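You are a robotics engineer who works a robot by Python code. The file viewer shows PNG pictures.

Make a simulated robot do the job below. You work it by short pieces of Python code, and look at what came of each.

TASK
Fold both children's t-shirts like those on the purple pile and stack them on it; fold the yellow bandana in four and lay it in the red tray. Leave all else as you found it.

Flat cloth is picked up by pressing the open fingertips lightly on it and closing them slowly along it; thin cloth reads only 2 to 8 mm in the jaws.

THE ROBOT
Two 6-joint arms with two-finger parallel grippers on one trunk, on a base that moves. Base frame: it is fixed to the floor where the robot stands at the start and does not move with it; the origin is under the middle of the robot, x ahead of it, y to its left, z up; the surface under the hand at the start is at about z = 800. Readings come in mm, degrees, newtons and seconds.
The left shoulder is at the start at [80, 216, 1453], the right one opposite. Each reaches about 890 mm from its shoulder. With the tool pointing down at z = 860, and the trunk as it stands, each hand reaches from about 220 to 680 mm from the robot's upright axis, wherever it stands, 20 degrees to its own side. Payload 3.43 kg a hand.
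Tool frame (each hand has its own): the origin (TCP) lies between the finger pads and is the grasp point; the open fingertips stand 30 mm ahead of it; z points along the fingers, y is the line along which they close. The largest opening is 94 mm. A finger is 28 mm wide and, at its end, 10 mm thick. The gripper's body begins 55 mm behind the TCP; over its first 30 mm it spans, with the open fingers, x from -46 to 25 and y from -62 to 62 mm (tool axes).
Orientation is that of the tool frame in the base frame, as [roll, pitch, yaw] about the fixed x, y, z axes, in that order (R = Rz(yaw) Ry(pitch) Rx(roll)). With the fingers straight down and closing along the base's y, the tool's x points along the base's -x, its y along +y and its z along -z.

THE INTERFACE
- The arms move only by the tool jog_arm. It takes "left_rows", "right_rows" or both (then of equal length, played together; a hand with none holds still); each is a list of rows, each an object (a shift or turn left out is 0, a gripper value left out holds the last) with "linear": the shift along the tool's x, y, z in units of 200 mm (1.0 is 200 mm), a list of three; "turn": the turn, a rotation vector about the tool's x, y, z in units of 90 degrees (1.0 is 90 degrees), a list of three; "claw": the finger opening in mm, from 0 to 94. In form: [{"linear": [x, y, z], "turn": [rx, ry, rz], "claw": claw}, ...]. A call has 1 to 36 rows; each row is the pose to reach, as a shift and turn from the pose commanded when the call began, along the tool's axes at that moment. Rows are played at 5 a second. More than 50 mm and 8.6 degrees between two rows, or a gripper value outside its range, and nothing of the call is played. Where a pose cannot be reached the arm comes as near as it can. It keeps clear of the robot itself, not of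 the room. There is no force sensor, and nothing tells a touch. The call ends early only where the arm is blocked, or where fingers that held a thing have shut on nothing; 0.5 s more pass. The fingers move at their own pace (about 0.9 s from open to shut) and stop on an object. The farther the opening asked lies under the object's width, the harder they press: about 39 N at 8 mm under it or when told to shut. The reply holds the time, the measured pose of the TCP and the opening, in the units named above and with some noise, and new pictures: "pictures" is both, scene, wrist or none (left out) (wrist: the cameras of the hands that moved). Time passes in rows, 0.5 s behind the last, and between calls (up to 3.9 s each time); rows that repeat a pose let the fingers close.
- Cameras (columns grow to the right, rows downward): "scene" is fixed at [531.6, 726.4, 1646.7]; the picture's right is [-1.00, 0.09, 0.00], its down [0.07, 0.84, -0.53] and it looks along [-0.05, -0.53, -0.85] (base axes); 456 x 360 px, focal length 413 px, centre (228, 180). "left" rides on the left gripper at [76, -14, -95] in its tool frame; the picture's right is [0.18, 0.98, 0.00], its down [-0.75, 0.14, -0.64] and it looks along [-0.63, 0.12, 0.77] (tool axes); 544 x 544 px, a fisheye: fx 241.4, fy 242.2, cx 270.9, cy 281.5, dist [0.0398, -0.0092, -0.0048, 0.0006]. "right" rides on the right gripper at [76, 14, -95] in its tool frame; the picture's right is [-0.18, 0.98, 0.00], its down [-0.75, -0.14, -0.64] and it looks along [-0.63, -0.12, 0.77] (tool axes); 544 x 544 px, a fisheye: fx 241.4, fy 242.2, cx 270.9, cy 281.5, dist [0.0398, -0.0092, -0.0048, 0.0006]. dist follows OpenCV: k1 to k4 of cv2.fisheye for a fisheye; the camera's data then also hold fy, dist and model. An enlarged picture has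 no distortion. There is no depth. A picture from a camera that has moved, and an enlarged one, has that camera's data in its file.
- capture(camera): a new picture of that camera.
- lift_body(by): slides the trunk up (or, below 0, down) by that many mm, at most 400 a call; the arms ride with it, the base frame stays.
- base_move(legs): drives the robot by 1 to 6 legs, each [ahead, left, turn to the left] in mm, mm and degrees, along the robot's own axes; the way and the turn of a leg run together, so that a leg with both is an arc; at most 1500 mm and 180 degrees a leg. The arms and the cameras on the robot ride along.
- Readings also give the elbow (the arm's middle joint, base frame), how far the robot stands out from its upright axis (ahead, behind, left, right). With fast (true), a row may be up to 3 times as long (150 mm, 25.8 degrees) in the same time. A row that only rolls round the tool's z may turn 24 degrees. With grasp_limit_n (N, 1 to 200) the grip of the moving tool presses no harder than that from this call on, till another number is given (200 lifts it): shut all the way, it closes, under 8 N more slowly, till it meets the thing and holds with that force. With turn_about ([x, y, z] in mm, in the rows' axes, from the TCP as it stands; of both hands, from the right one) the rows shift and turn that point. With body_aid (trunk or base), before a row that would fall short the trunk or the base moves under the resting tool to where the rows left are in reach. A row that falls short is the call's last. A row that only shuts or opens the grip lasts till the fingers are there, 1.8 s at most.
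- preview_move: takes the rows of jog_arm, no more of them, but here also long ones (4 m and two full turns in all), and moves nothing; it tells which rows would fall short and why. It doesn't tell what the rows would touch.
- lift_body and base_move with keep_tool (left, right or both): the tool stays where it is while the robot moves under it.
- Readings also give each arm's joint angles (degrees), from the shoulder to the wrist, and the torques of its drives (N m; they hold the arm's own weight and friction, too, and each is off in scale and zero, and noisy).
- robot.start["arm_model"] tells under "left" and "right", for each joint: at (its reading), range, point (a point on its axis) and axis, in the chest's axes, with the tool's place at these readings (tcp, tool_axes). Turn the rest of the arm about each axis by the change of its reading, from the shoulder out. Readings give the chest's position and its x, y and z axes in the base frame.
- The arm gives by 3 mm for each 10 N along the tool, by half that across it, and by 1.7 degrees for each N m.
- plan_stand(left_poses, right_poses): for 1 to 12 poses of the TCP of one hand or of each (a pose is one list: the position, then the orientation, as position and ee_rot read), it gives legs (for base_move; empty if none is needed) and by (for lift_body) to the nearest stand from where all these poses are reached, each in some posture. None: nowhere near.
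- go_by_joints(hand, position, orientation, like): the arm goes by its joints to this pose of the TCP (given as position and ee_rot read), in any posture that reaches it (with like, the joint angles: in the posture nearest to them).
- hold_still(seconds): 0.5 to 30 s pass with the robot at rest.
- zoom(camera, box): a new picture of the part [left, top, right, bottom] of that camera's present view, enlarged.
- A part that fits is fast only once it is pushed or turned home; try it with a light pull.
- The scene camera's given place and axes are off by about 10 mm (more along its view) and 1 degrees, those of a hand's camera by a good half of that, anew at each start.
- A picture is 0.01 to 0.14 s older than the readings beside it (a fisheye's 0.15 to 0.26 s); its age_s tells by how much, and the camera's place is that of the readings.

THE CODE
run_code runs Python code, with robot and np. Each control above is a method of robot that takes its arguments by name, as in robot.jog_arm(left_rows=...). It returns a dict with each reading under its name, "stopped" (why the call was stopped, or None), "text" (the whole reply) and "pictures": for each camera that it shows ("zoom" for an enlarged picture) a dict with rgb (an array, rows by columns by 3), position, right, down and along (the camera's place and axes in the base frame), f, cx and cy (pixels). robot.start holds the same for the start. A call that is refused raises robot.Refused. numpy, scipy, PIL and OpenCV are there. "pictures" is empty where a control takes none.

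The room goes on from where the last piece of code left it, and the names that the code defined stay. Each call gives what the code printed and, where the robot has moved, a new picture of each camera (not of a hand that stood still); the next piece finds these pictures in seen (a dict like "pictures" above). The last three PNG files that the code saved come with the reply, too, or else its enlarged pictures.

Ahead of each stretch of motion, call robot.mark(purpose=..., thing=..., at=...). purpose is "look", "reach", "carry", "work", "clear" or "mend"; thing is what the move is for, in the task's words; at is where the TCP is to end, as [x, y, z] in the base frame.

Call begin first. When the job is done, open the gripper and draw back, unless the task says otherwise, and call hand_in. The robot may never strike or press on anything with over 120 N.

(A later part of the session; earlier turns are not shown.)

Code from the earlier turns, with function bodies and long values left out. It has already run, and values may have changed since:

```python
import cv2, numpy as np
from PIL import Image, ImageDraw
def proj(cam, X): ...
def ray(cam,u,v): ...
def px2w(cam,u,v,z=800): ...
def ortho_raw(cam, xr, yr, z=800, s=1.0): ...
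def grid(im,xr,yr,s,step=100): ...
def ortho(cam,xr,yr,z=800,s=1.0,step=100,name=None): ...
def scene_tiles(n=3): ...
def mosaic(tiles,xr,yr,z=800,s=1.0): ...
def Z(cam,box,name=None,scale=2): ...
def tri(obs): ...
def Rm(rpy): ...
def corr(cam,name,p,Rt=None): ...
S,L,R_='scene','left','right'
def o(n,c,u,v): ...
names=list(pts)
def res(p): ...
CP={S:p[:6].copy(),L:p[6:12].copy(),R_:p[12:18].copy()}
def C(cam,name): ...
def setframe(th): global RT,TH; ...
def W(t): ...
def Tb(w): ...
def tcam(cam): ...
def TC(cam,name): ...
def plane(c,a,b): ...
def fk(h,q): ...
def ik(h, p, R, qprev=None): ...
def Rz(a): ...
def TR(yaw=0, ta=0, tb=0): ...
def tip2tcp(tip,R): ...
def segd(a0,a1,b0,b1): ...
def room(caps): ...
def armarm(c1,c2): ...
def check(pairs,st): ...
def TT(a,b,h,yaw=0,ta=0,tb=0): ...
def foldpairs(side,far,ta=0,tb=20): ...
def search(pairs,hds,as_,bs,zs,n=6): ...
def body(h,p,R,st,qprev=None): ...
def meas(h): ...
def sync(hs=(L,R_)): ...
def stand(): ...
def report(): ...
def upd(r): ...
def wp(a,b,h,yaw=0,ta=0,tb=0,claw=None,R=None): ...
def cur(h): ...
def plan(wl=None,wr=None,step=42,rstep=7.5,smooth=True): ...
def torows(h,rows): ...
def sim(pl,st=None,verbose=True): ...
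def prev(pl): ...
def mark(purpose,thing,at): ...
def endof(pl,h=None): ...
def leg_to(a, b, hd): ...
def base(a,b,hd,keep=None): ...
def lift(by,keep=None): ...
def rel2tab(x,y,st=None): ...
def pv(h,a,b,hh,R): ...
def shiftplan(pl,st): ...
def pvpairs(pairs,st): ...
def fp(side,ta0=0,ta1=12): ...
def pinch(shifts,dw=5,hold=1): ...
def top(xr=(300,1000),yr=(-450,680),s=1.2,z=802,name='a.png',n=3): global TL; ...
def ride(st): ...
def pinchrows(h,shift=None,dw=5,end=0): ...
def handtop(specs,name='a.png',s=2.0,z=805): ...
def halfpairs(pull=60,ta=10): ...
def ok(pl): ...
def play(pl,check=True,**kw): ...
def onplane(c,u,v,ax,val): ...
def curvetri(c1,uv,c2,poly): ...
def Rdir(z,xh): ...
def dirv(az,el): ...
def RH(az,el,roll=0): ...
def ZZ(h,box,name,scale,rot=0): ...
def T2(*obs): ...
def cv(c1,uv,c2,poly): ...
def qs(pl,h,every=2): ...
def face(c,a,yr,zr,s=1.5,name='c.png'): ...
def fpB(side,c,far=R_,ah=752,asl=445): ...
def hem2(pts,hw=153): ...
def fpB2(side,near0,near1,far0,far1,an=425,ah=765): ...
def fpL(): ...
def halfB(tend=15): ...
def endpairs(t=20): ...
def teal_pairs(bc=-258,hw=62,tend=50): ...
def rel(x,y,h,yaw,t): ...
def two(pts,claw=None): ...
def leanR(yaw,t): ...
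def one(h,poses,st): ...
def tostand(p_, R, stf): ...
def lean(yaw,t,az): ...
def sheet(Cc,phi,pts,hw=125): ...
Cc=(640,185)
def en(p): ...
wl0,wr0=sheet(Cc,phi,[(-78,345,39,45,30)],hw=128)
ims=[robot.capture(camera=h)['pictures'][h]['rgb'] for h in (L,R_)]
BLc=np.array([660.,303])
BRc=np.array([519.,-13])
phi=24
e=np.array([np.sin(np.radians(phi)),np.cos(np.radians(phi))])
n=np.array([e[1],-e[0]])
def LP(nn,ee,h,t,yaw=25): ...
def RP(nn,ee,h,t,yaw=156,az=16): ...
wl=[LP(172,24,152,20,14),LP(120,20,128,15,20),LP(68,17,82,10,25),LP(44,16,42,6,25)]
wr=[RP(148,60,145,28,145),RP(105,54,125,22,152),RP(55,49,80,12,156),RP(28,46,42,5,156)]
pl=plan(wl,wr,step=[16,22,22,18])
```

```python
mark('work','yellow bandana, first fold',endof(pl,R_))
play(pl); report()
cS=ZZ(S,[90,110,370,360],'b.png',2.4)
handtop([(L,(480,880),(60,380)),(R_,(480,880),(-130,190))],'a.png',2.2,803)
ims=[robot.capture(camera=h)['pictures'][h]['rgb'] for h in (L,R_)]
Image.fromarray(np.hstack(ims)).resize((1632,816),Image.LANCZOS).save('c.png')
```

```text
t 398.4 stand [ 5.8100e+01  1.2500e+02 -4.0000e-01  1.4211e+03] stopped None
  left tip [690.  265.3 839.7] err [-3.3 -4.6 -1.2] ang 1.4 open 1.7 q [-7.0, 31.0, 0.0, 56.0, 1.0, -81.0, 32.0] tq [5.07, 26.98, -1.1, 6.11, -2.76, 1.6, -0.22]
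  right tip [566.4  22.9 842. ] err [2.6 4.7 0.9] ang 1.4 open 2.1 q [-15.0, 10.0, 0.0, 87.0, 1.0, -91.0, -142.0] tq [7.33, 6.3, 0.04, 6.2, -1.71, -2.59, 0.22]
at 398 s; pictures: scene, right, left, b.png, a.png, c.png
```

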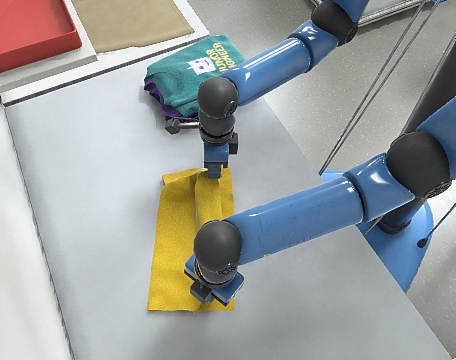

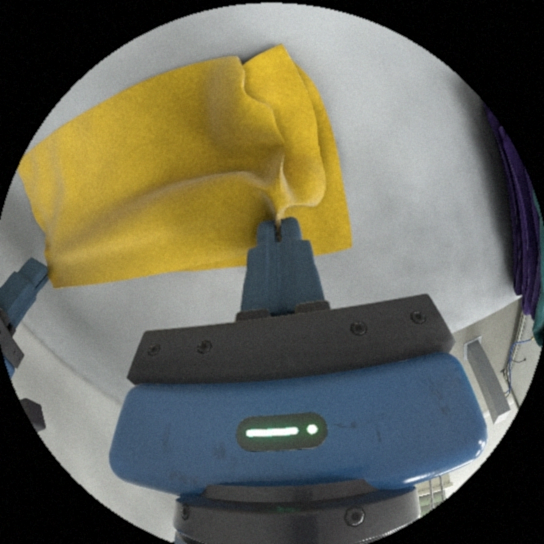

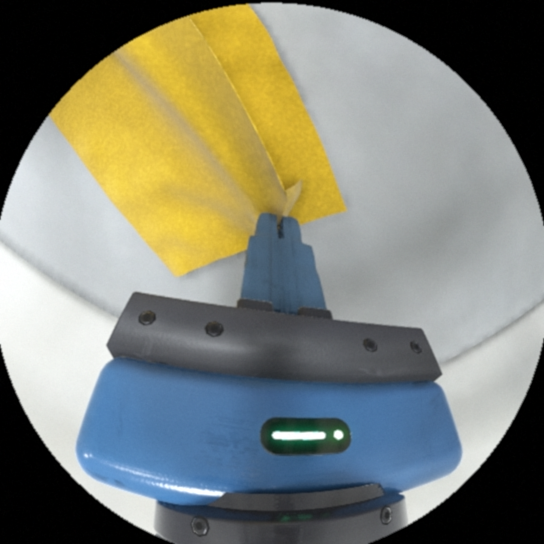

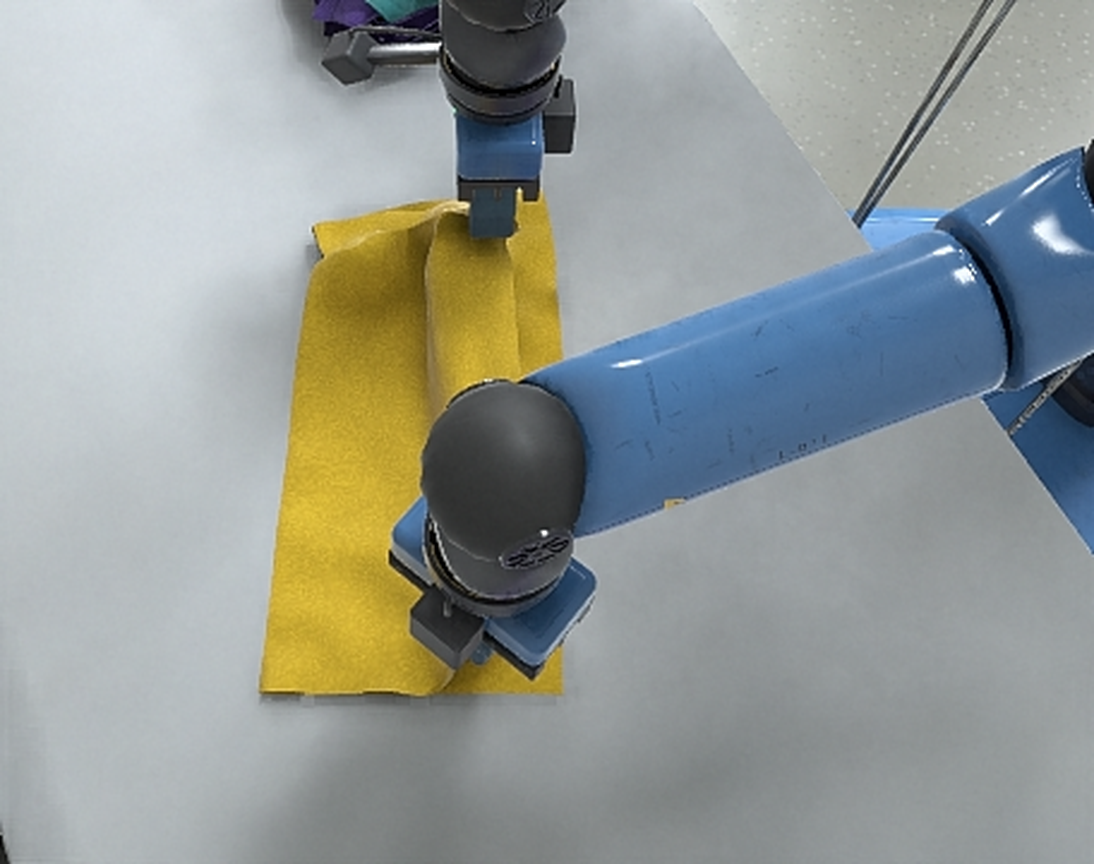

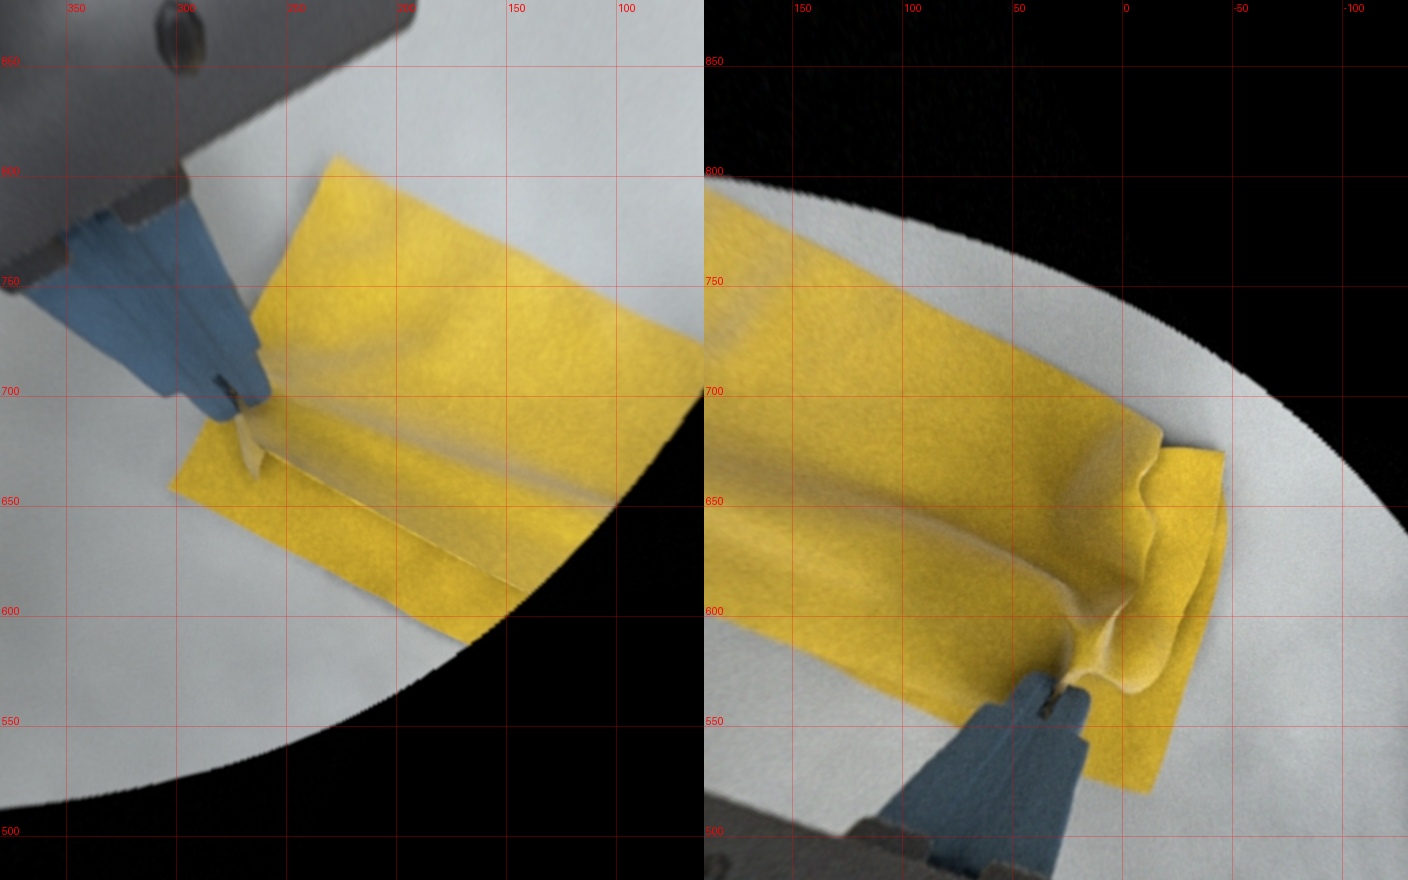

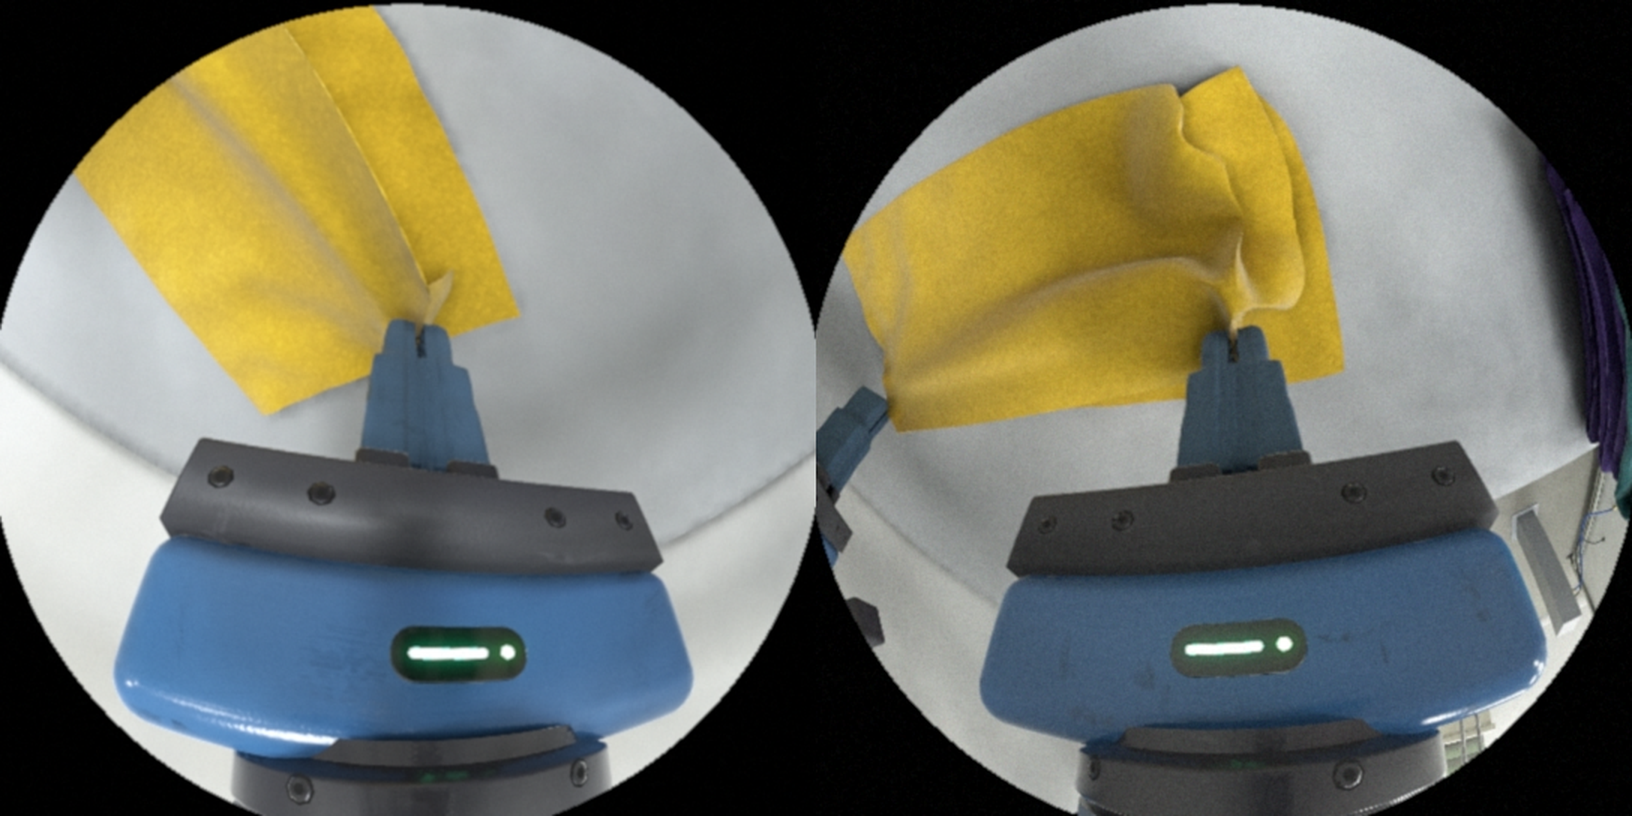

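```python
wl=[LP(31,21,22,3,25),LP(23,21,4.5,0,25)]
wr=[RP(15,54,22,2,156),RP(8,54,3.5,0,156)]
pl=plan(wl,wr,step=[12,7]); sim(pl)
mark('work','yellow bandana, first fold',endof(pl,R_))
play(pl); report()
# open with the inner fingers still
dl=-(n-e)/np.sqrt(2); tl,Rl,_=cur(L); tr,Rr,_=cur(R_)
rowsL=[];rowsR=[]
for wL,wR in ((0,0),(13,13),(13,13),(18,20),(23,27),(26,34),(26,40),(26,40)):
    pass
seq=[(13,13),(18,20),(23,27),(26,34),(26,40),(26,40),(26,40)]; lag=[(2,2)]+seq[:-1]
for (wL,wR),(lL,lR) in zip(seq,lag):
    rowsL.append((tip2tcp(tl+np.r_[dl*(lL-2)/2,0],Rl),Rl,float(wL))); rowsR.append((tip2tcp(tr+np.r_[-e*(lR-2)/2,0],Rr),Rr,float(wR)))
mark('clear','yellow bandana',rowsR[-1][0])
play({L:rowsL,R_:rowsR}); report()
tl=cur(L)[0]; tr=cur(R_)[0]
pl=plan([wp(tl[0],tl[1],25,R=Rl),wp(tl[0]-10,tl[1]+12,75,R=lean(25,5,-5))],[wp(tr[0],tr[1],25,R=Rr),wp(tr[0]-5,tr[1]-12,80,R=lean(150,10,10))],step=[12,25]); sim(pl)
play(pl); report()
cS=ZZ(S,[90,110,370,360],'b.png',2.4)
handtop([(L,(480,880),(60,380)),(R_,(480,880),(-130,190))],'a.png',2.2,803)
ims=[robot.capture(camera=h)['pictures'][h]['rgb'] for h in (L,R_)]
Image.fromarray(np.hstack(ims)).resize((1632,816),Image.LANCZOS).save('c.png')
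```

```text
6 rows {'reach': (20.4, 'left', 5, 'D'), 'room': (100, 'right', 5, 'table/3'), 'arms': (125, 4), 'dq': (3.0, 'left', 5)}
t 399.9 stand [ 5.7200e+01  1.2460e+02 -5.0000e-01  1.4212e+03] stopped None
  left tip [670.9 272.5 805.3] err [-1.6 -1.8  1.8] ang 0.4 open 1.7 q [-7.0, 34.0, 0.0, 45.0, 0.0, -78.0, 32.0] tq [1.01, 23.34, -0.83, 4.21, -1.1, 0.49, -0.22]
  right tip [549.2  34.9 803.2] err [0.6 1.5 0.7] ang 0.9 open 2.1 q [-17.0, 12.0, 0.0, 78.0, 0.0, -89.0, -139.0] tq [1.41, 10.07, 0.07, 7.08, -0.48, -0.99, 0.24]
t 401.8 stand [ 5.7600e+01  1.2490e+02 -4.0000e-01  1.4211e+03] stopped None
  left tip [667.1 285.5 803.3] err [-1.  -0.1 -0.2] ang 0.2 open 25.8 q [-5.0, 33.0, 0.0, 46.0, 0.0, -79.0, 31.0] tq [-1.68, 24.47, -1.05, 5.02, 0.01, 0.11, -0.08]
  right tip [540.   15.7 802.4] err [-0.8 -0.  -0.1] ang 0.4 open 39.7 q [-15.0, 10.0, 0.0, 81.0, 0.0, -90.0, -141.0] tq [-0.09, 11.3, -0.15, 8.87, 0.1, -0.18, 0.12]
5 rows {'reach': (19.4, 'right', 4, 'j6'), 'room': (110, 'right', 0, 'table/3'), 'arms': (154, 1), 'dq': (7.2, 'left', 3)}
t 403.3 stand [ 5.8400e+01  1.2500e+02 -4.0000e-01  1.4211e+03] stopped None
  left tip [657.1 298.1 873.5] err [-1.   0.7 -0.5] ang 0.5 open 25.8 q [-4.0, 24.0, 0.0, 74.0, 0.0, -92.0, 29.0] tq [-1.53, 22.56, -0.65, 5.24, -0.03, 0.21, -0.12]
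  right tip [535.    3.8 878.8] err [-0.7  0.1 -0.2] ang 0.2 open 39.9 q [-14.0, 2.0, 0.0, 103.0, -1.0, -96.0, -136.0] tq [-1.34, 9.38, 0.16, 9.52, 0.15, 0.07, 0.17]
at 403 s; pictures: scene, right, left, b.png, a.png, c.png
```

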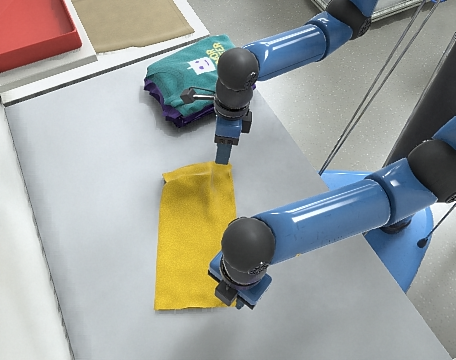

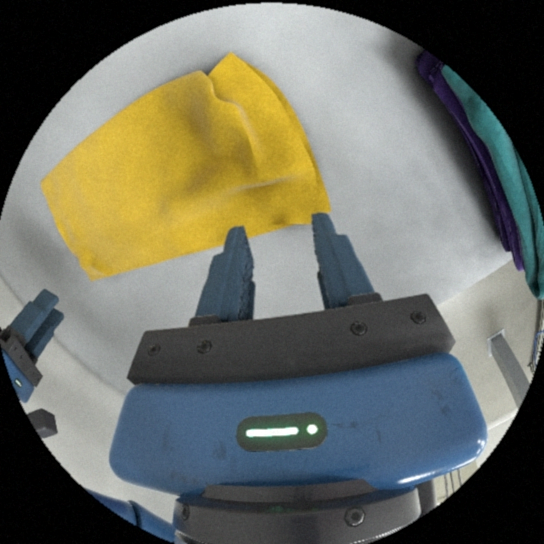

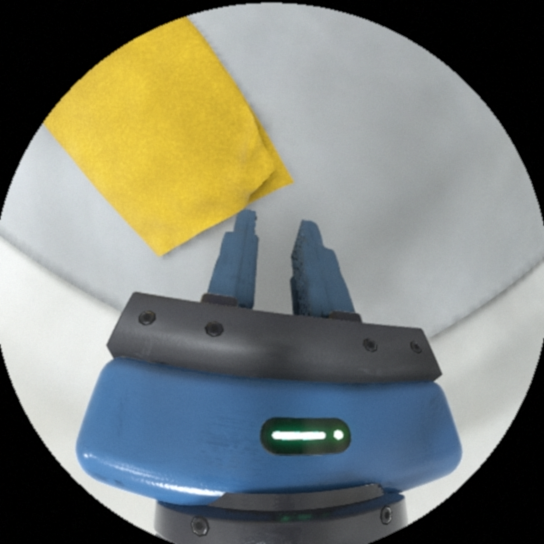

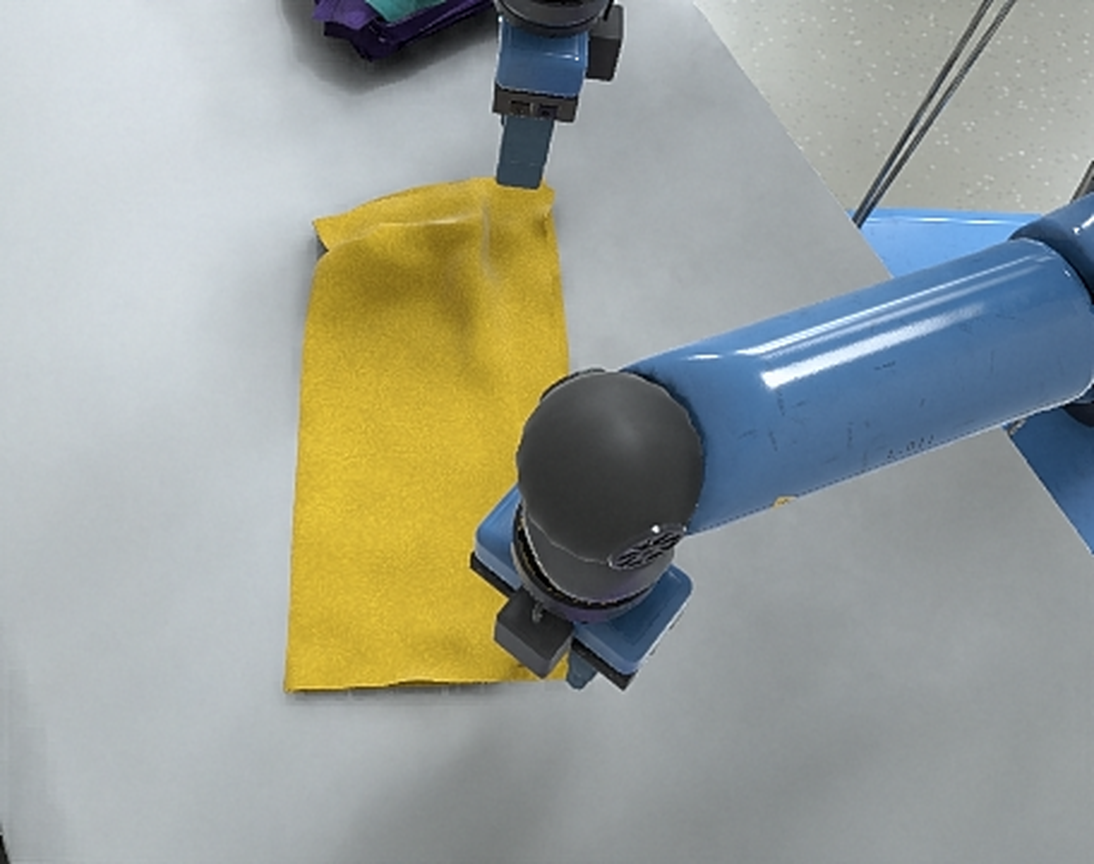

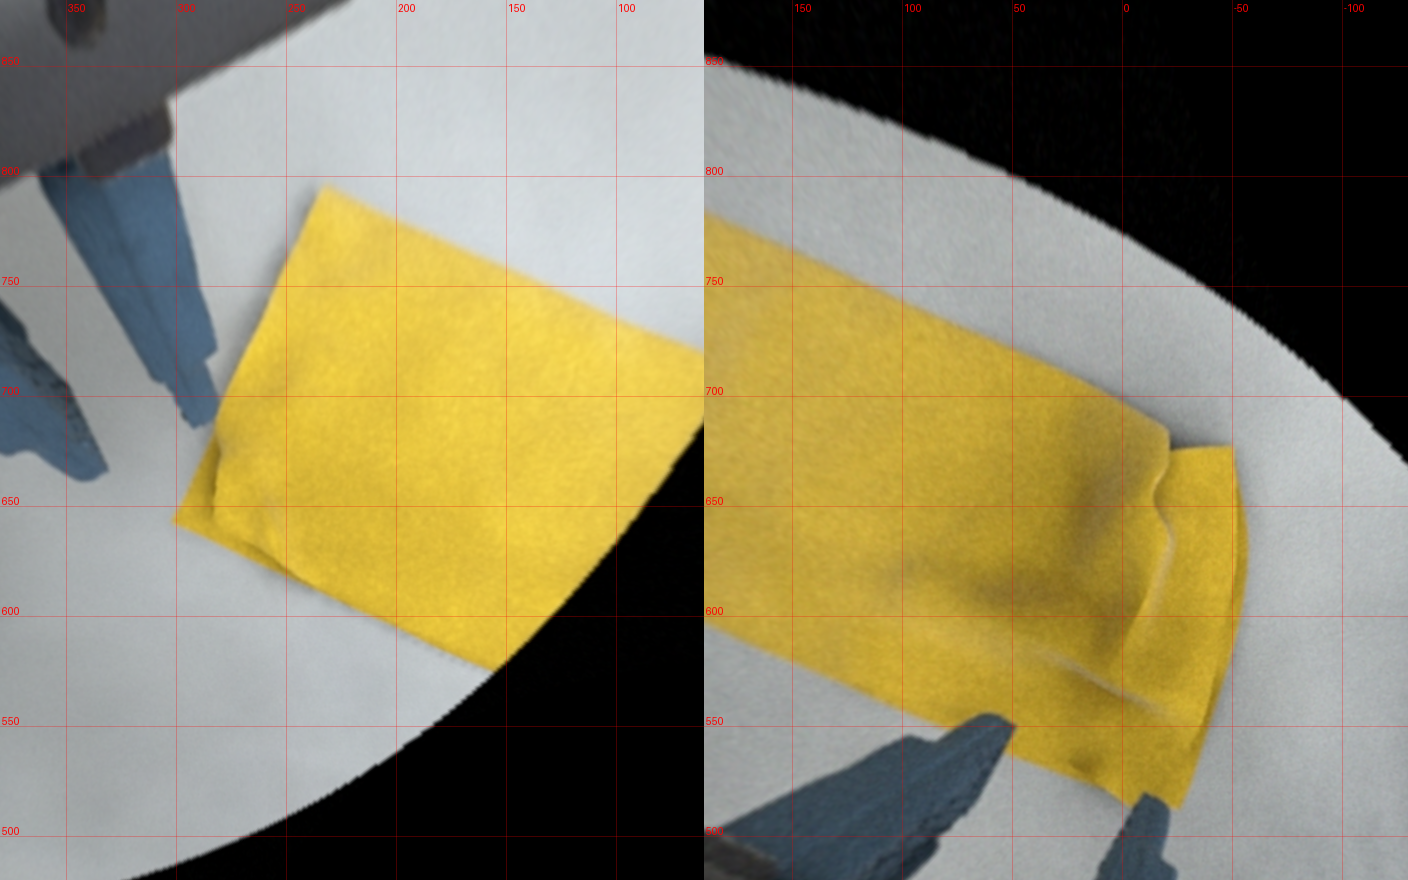

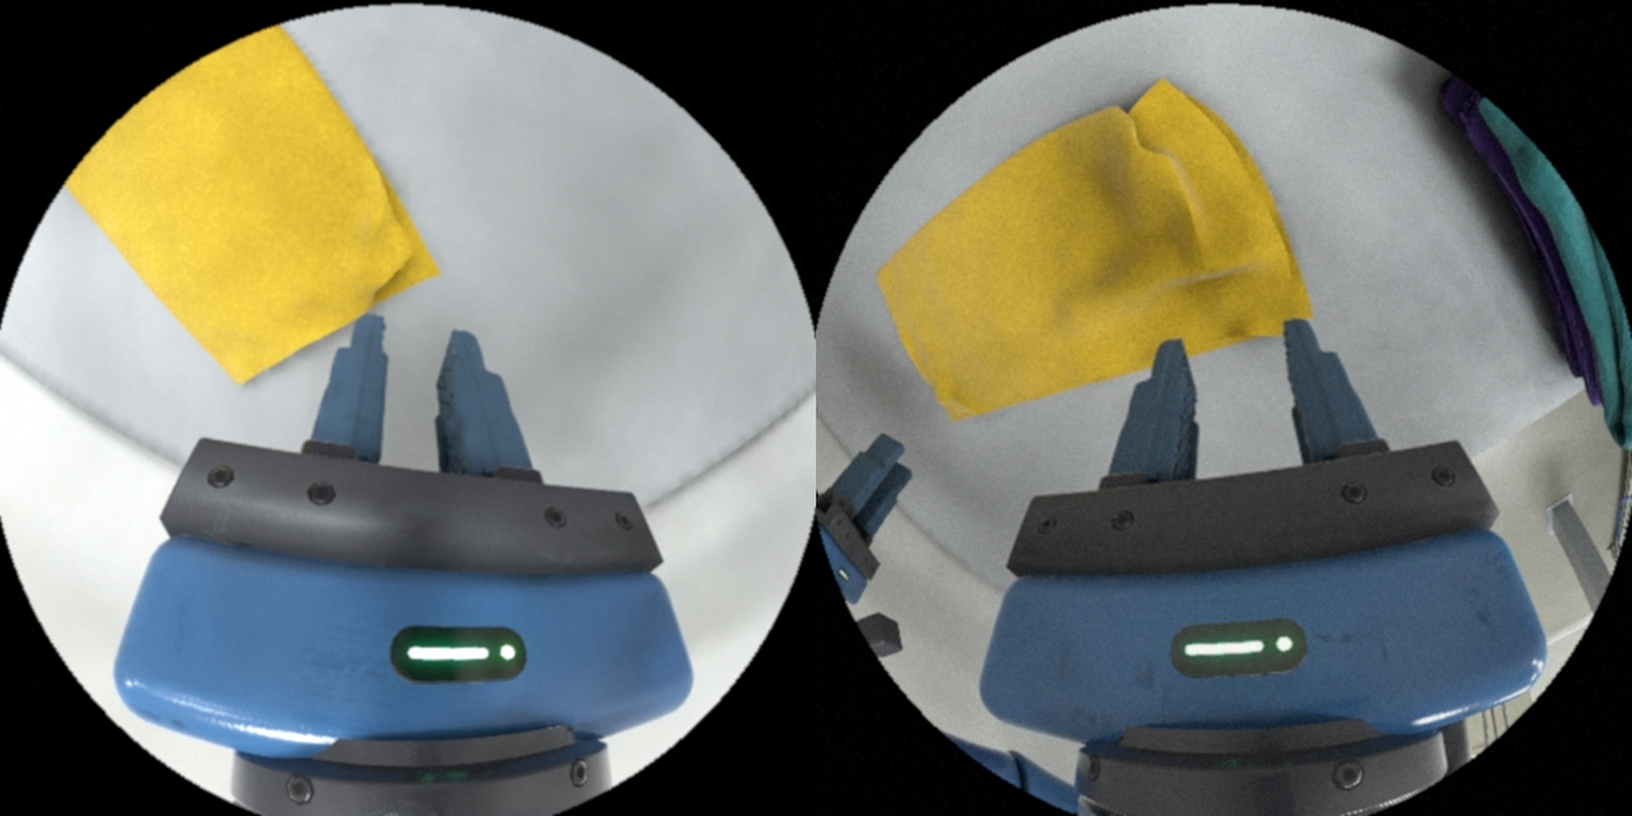

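```python
Rl=TR(-22); Rr=TR(165)
wl=[wp(680,250,35,R=TR(-10),claw=38),wp(686,232,14,R=Rl,claw=38),wp(686,232,0.5,R=Rl)]
wr=[wp(630,-34,50,R=TR(162),claw=10),wp(652,-39,18,R=Rr,claw=0),wp(652,-39,0.5,R=Rr)]
pl=plan(wl,wr,step=[35,18,7]); sim(pl)
mark('reach','yellow bandana, pleat',endof(pl,R_))
play(pl); report()
cR=ZZ(R_,[150,110,400,330],'a.png',2.0)
pl=plan(None,[wp(647,-68,0.5,R=TR(160))],step=7); sim(pl)
mark('work','yellow bandana, smooth the pleat',endof(pl,R_))
play(pl); report()
cS=ZZ(S,[110,110,310,330],'b.png',2.4)
handtop([(R_,(480,800),(-130,190))],'c.png',2.6,803)
```

```text
11 rows {'reach': (1.9, 'left', 10, 'D'), 'room': (69, 'right', 5, 'shelf/3'), 'arms': (145, 10), 'dq': (6.9, 'right', 3)}
t 406.2 stand [ 5.6500e+01  1.2480e+02 -4.0000e-01  1.4212e+03] stopped None
  left tip [684.9 231.7 801.4] err [-1.1 -0.4  1.9] ang 0.2 open 35.9 q [-11.0, 42.0, 0.0, 29.0, -0.0, -71.0, -11.0] tq [-1.88, 23.07, -1.06, 4.21, 0.11, 0.02, -0.13]
  right tip [652.  -39.4 802.1] err [-0.2 -0.4  2.6] ang 0.4 open 0.0 q [-6.0, 30.0, 0.0, 51.0, -0.0, -80.0, -159.0] tq [-1.23, 14.94, -0.14, 7.29, 0.23, 0.06, 0.1]
5 rows {'reach': (0.4, 'left', 4, 'D'), 'room': (81, 'right', 4, 'shelf/3'), 'arms': (150, 0), 'dq': (0.6, 'right', 4)}
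t 407.9 stand [ 5.6500e+01  1.2510e+02 -4.0000e-01  1.4211e+03] stopped None
  left tip [684.9 231.7 801.5] err [-1.2 -0.3  2. ] ang 0.4 open 37.8 q [-11.0, 42.0, 0.0, 29.0, 0.0, -71.0, -11.0] tq [-1.78, 23.34, -1.12, 4.17, 0.17, -0.25, -0.1]
  right tip [646.7 -67.8 802. ] err [-0.5  0.   2.5] ang 0.5 open 0.0 q [-3.0, 28.0, 0.0, 54.0, 0.0, -82.0, -157.0] tq [0.14, 14.0, 0.36, 6.86, -0.05, -0.21, 0.11]
at 408 s; pictures: scene, right, left, a.png, b.png, c.png
```

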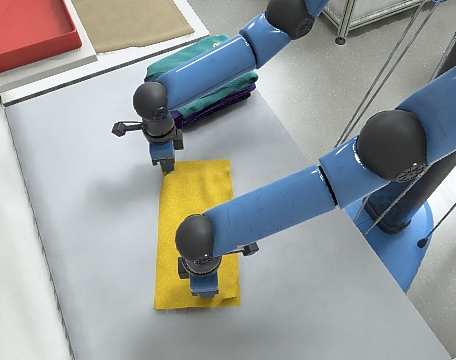

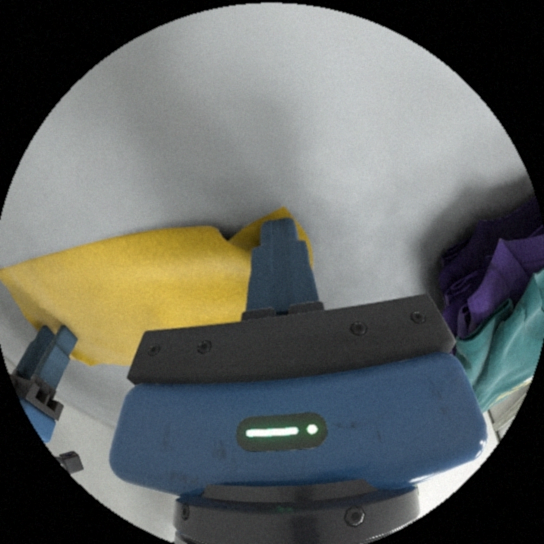

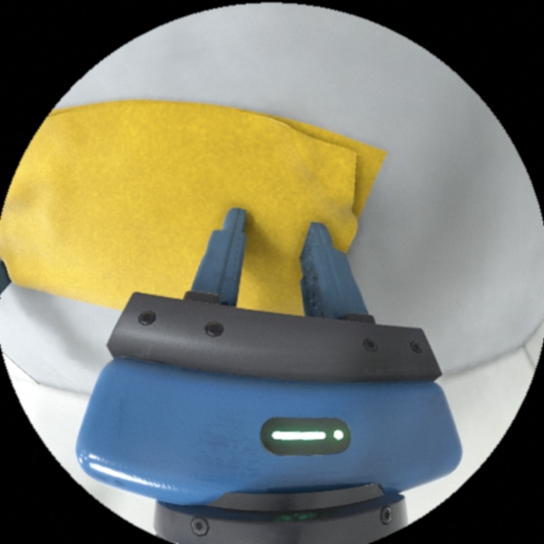

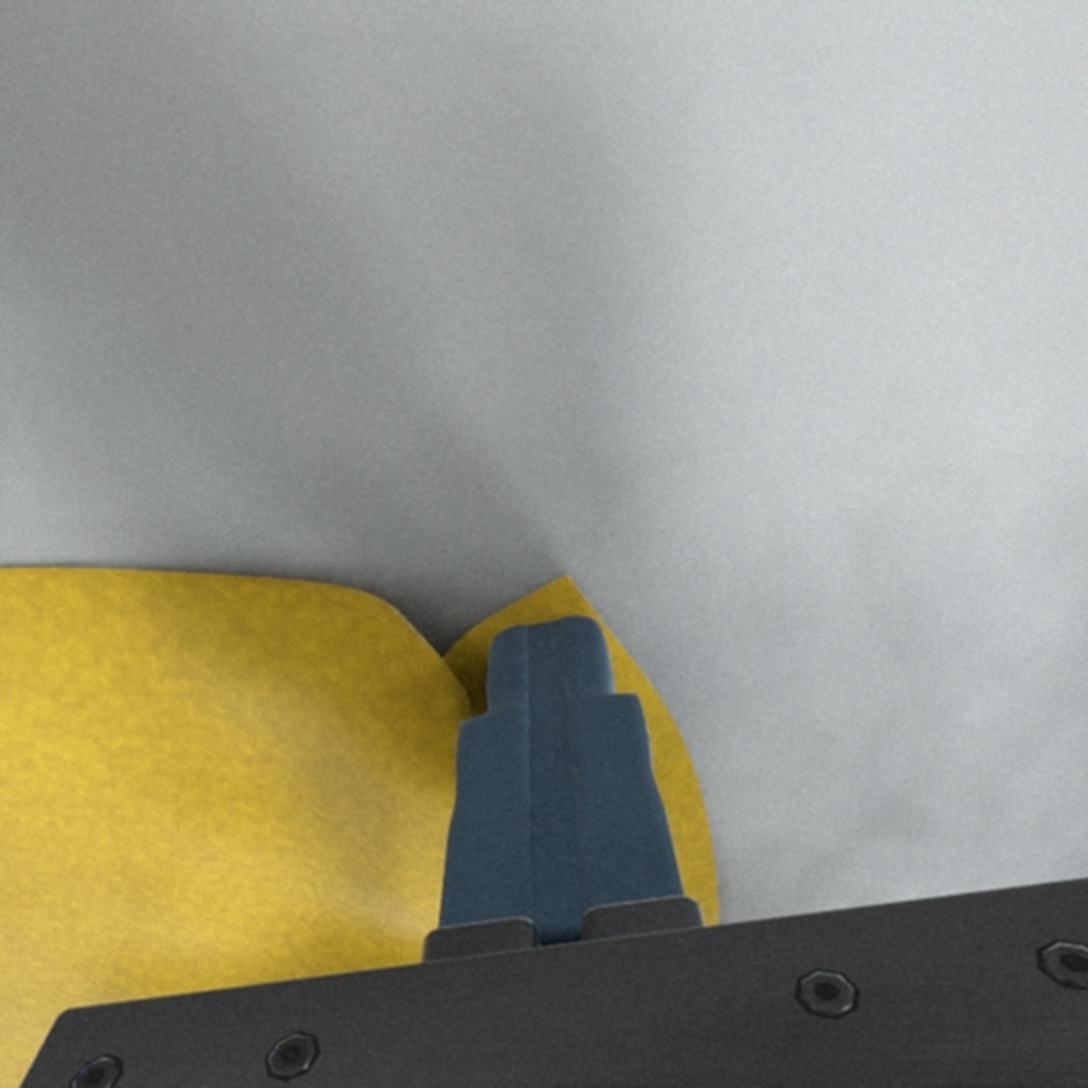

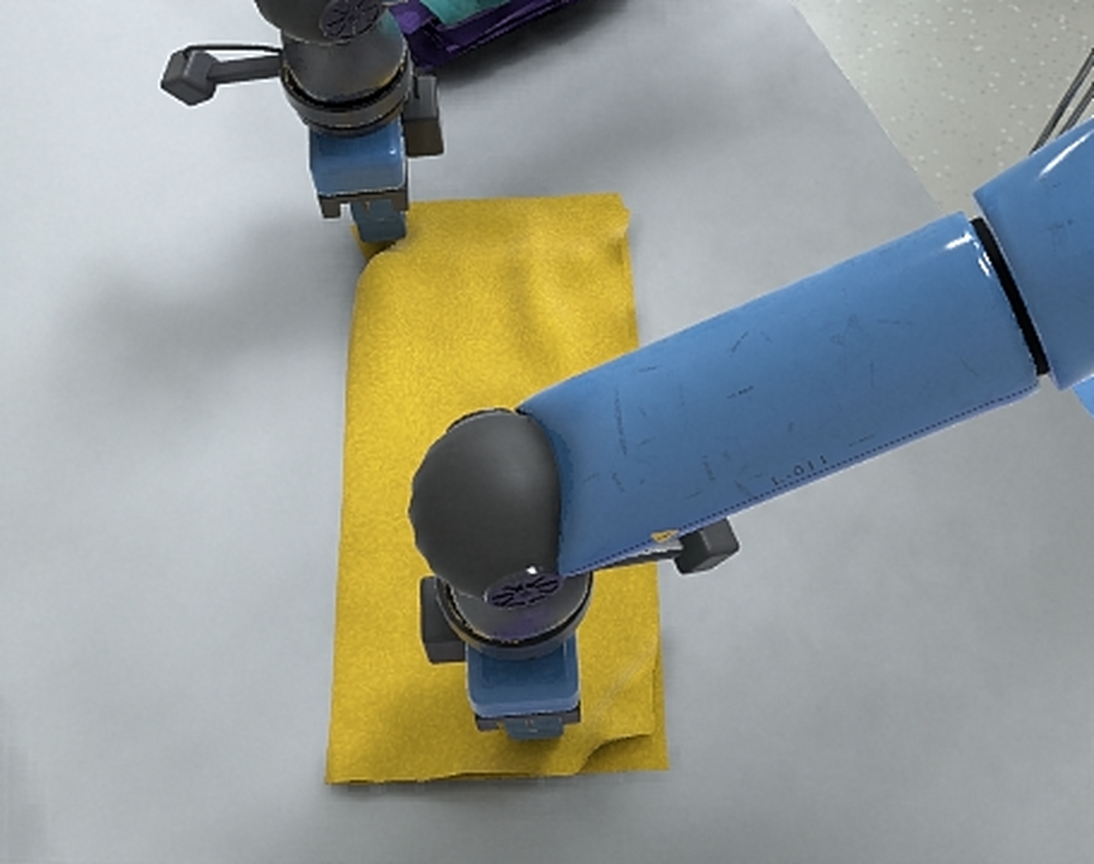

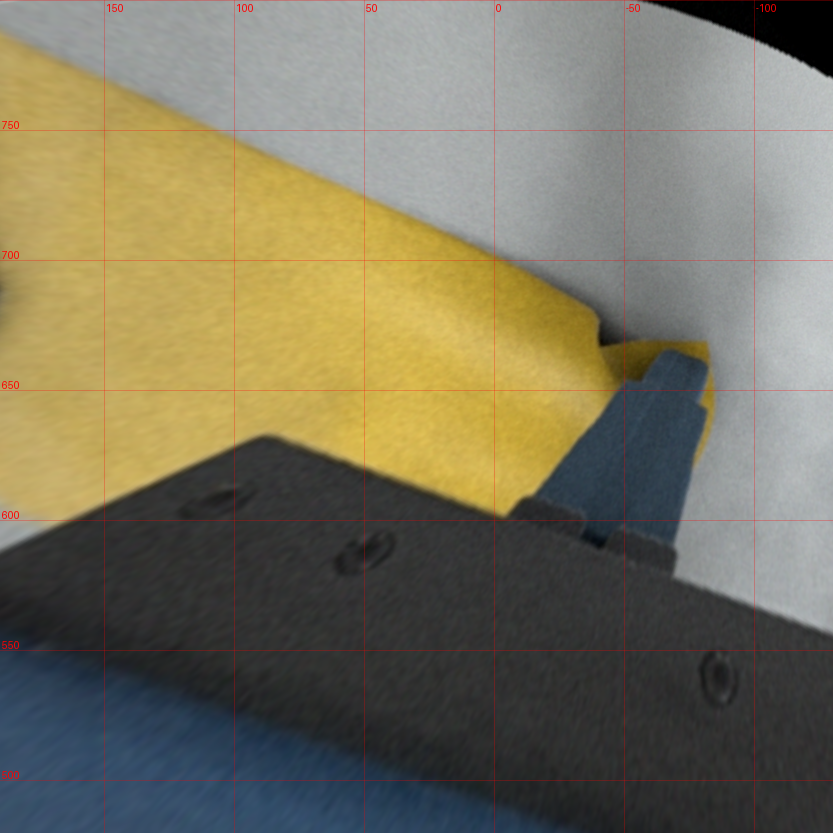

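```python
C0=np.array([655.,106]); C1_=np.array([560.,165])
pl0=np.array([686.,232]); pr0=np.array([647.,-68]); pr1=pr0+8*np.array([-0.13,-0.99])
wl=[];wr=[]
for s_ in (0.08,0.25,0.5,0.75,1.0):
    th=-58*s_; R2=Rz(th)[:2,:2]; C=C0+(C1_-C0)*s_
    wl.append(wp(*(C+R2@(pl0-C0)),0.5,R=TR(-22+th))); wr.append(wp(*(C+R2@(pr1-C0)),0.8,R=TR(160+th)))
pl=plan(wl,wr,step=[12,20,24,24,20]); sim(pl); print(wl[-1][0],wr[-1][0])
mark('work','yellow bandana, turn for the second fold',endof(pl,R_))
play(pl); report()
top((330,830),(-100,400),2.2,803,'a.png')
ims=[robot.capture(camera=h)['pictures'][h]['rgb'] for h in (L,R_)]
Image.fromarray(np.hstack(ims)).resize((1632,816),Image.LANCZOS).save('c.png')
```

```text
17 rows {'reach': (-7.8, 'left', 9, 'D'), 'room': (86, 'right', 0, 'shelf/3'), 'arms': (147, 16), 'dq': (6.9, 'right', 16)}
[683.28155731 205.48033631 799.5       ] [400.9326202   76.26344224 799.8       ]
t 411.8 stand [ 5.6500e+01  1.2460e+02 -4.0000e-01  1.4219e+03] stopped None
  left tip [682.2 205.4 801.4] err [-1.2 -0.1  1.9] ang 0.3 open 37.8 q [-13.0, 43.0, 0.0, 26.0, 0.0, -69.0, -66.0] tq [-2.0, 22.96, -1.36, 3.85, 0.22, 0.1, -0.1]
  right tip [401.8  76.3 801.9] err [0.7 0.1 2.1] ang 0.4 open 0.0 q [-33.0, -7.0, 0.0, 99.0, -0.0, -93.0, -69.0] tq [-2.08, 3.69, -0.05, 6.01, 0.31, -0.09, 0.23]
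Traceback (most recent call last):
  File "code172", line 10, in <module>
    top((330,830),(-100,400),2.2,803,'a.png')
    ~~~^^^^^^^^^^^^^^^^^^^^^^^^^^^^^^^^^^^^^^
  File "code24", line 4, in top
    TL=scene_tiles(n); grid(mosaic([TC(t,S) for t in TL],xr,yr,z,s),xr,yr,s,50).save(name)
                                    ~~^^^^^
  File "code9", line 27, in TC
    def TC(cam,name): return tcam(C(cam,name))
                                  ~^^^^^^^^^^
TypeError: 'numpy.ndarray' object is not callable
at 412 s; pictures: scene, right, left, 922_zoom.png, 923_zoom.png, 924_zoom.png
```

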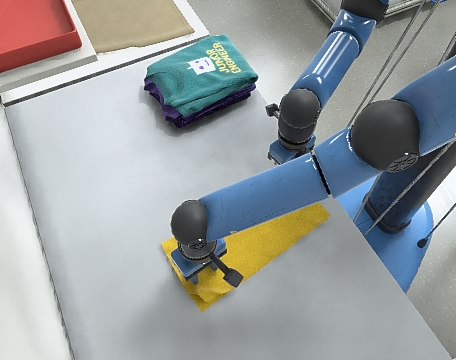

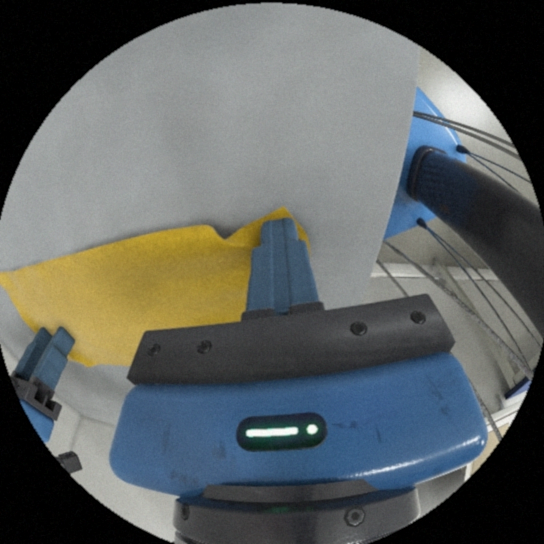

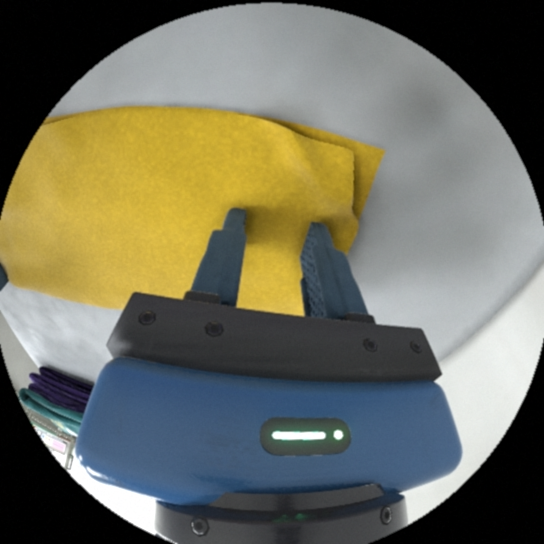

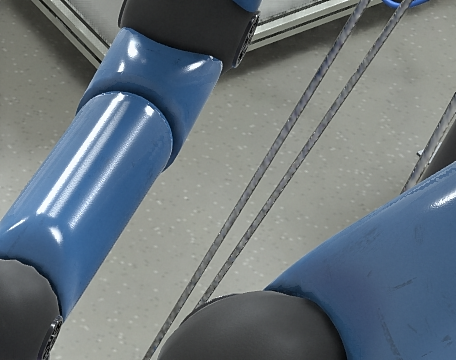

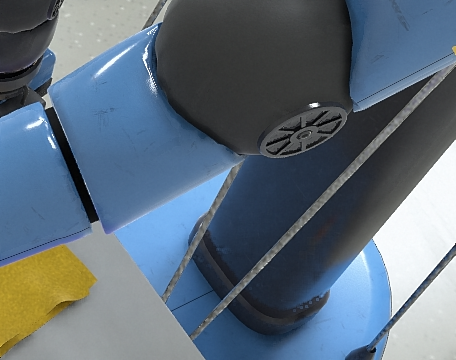

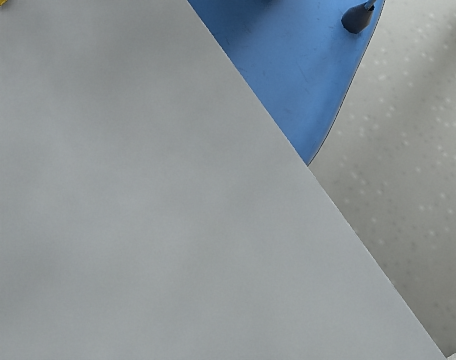

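```python
import linecache,re,ast
srcs={k:''.join(v[2]) for k,v in linecache.cache.items() if k.startswith('code') and len(v)>2}
hits=[k for k,v in srcs.items() if re.search(r'^def C\(',v,re.M)]
print(hits)
for k in sorted(hits,key=lambda x:int(x[4:])):
    t=ast.parse(srcs[k])
    for nd in t.body:
        if isinstance(nd,ast.FunctionDef) and nd.name=='C': srcC=ast.get_source_segment(srcs[k],nd); print(k,srcC)
# which globals do my helpers use, and are they still of the right kind?
import types
used=set()
for nm,f in list(globals().items()):
    if isinstance(f,types.FunctionType) and f.__code__.co_filename.startswith('code'):
        def names(co):
            import dis
            s={i.argval for i in dis.get_instructions(co) if i.opname=='LOAD_GLOBAL'}
            for c_ in co.co_consts:
                if isinstance(c_,types.CodeType): s|=names(c_)
            return s
        used|=names(f.__code__)
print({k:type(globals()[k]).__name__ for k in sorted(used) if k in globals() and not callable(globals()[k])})
```

```text
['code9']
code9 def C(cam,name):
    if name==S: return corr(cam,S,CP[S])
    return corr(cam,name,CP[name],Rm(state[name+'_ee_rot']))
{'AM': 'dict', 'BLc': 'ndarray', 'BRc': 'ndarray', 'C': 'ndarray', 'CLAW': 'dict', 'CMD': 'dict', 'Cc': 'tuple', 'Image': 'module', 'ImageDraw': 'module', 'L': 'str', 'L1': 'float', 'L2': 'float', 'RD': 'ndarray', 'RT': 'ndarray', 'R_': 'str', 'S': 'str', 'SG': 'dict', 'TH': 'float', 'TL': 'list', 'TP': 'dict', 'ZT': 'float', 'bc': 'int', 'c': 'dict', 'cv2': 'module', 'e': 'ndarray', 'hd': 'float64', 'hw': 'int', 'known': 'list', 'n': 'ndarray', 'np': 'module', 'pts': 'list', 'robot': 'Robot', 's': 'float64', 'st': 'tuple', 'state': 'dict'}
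at 412 s; pictures: none, as the robot has not moved
```

```python
exec(srcC,globals()); print({k:np.round(v,3) for k,v in CP.items()})
top((330,830),(-100,400),2.2,803,'a.png')
handtop([(L,(480,800),(60,360)),(R_,(330,650),(0,300))],'b.png',2.3,803)
cL=ZZ(L,[250,90,420,270],'c.png',1.8)
```

```text
{'scene': array([ 3.58 , -3.069, -7.571,  1.06 , -0.243, -0.705]), 'left': array([-4.93 , -1.979, -3.705,  0.006, -0.536, -0.458]), 'right': array([ 0.806, -6.458, -5.443, -0.061, -0.049, -0.046])}
at 412 s; pictures: a.png, b.png, c.png
```

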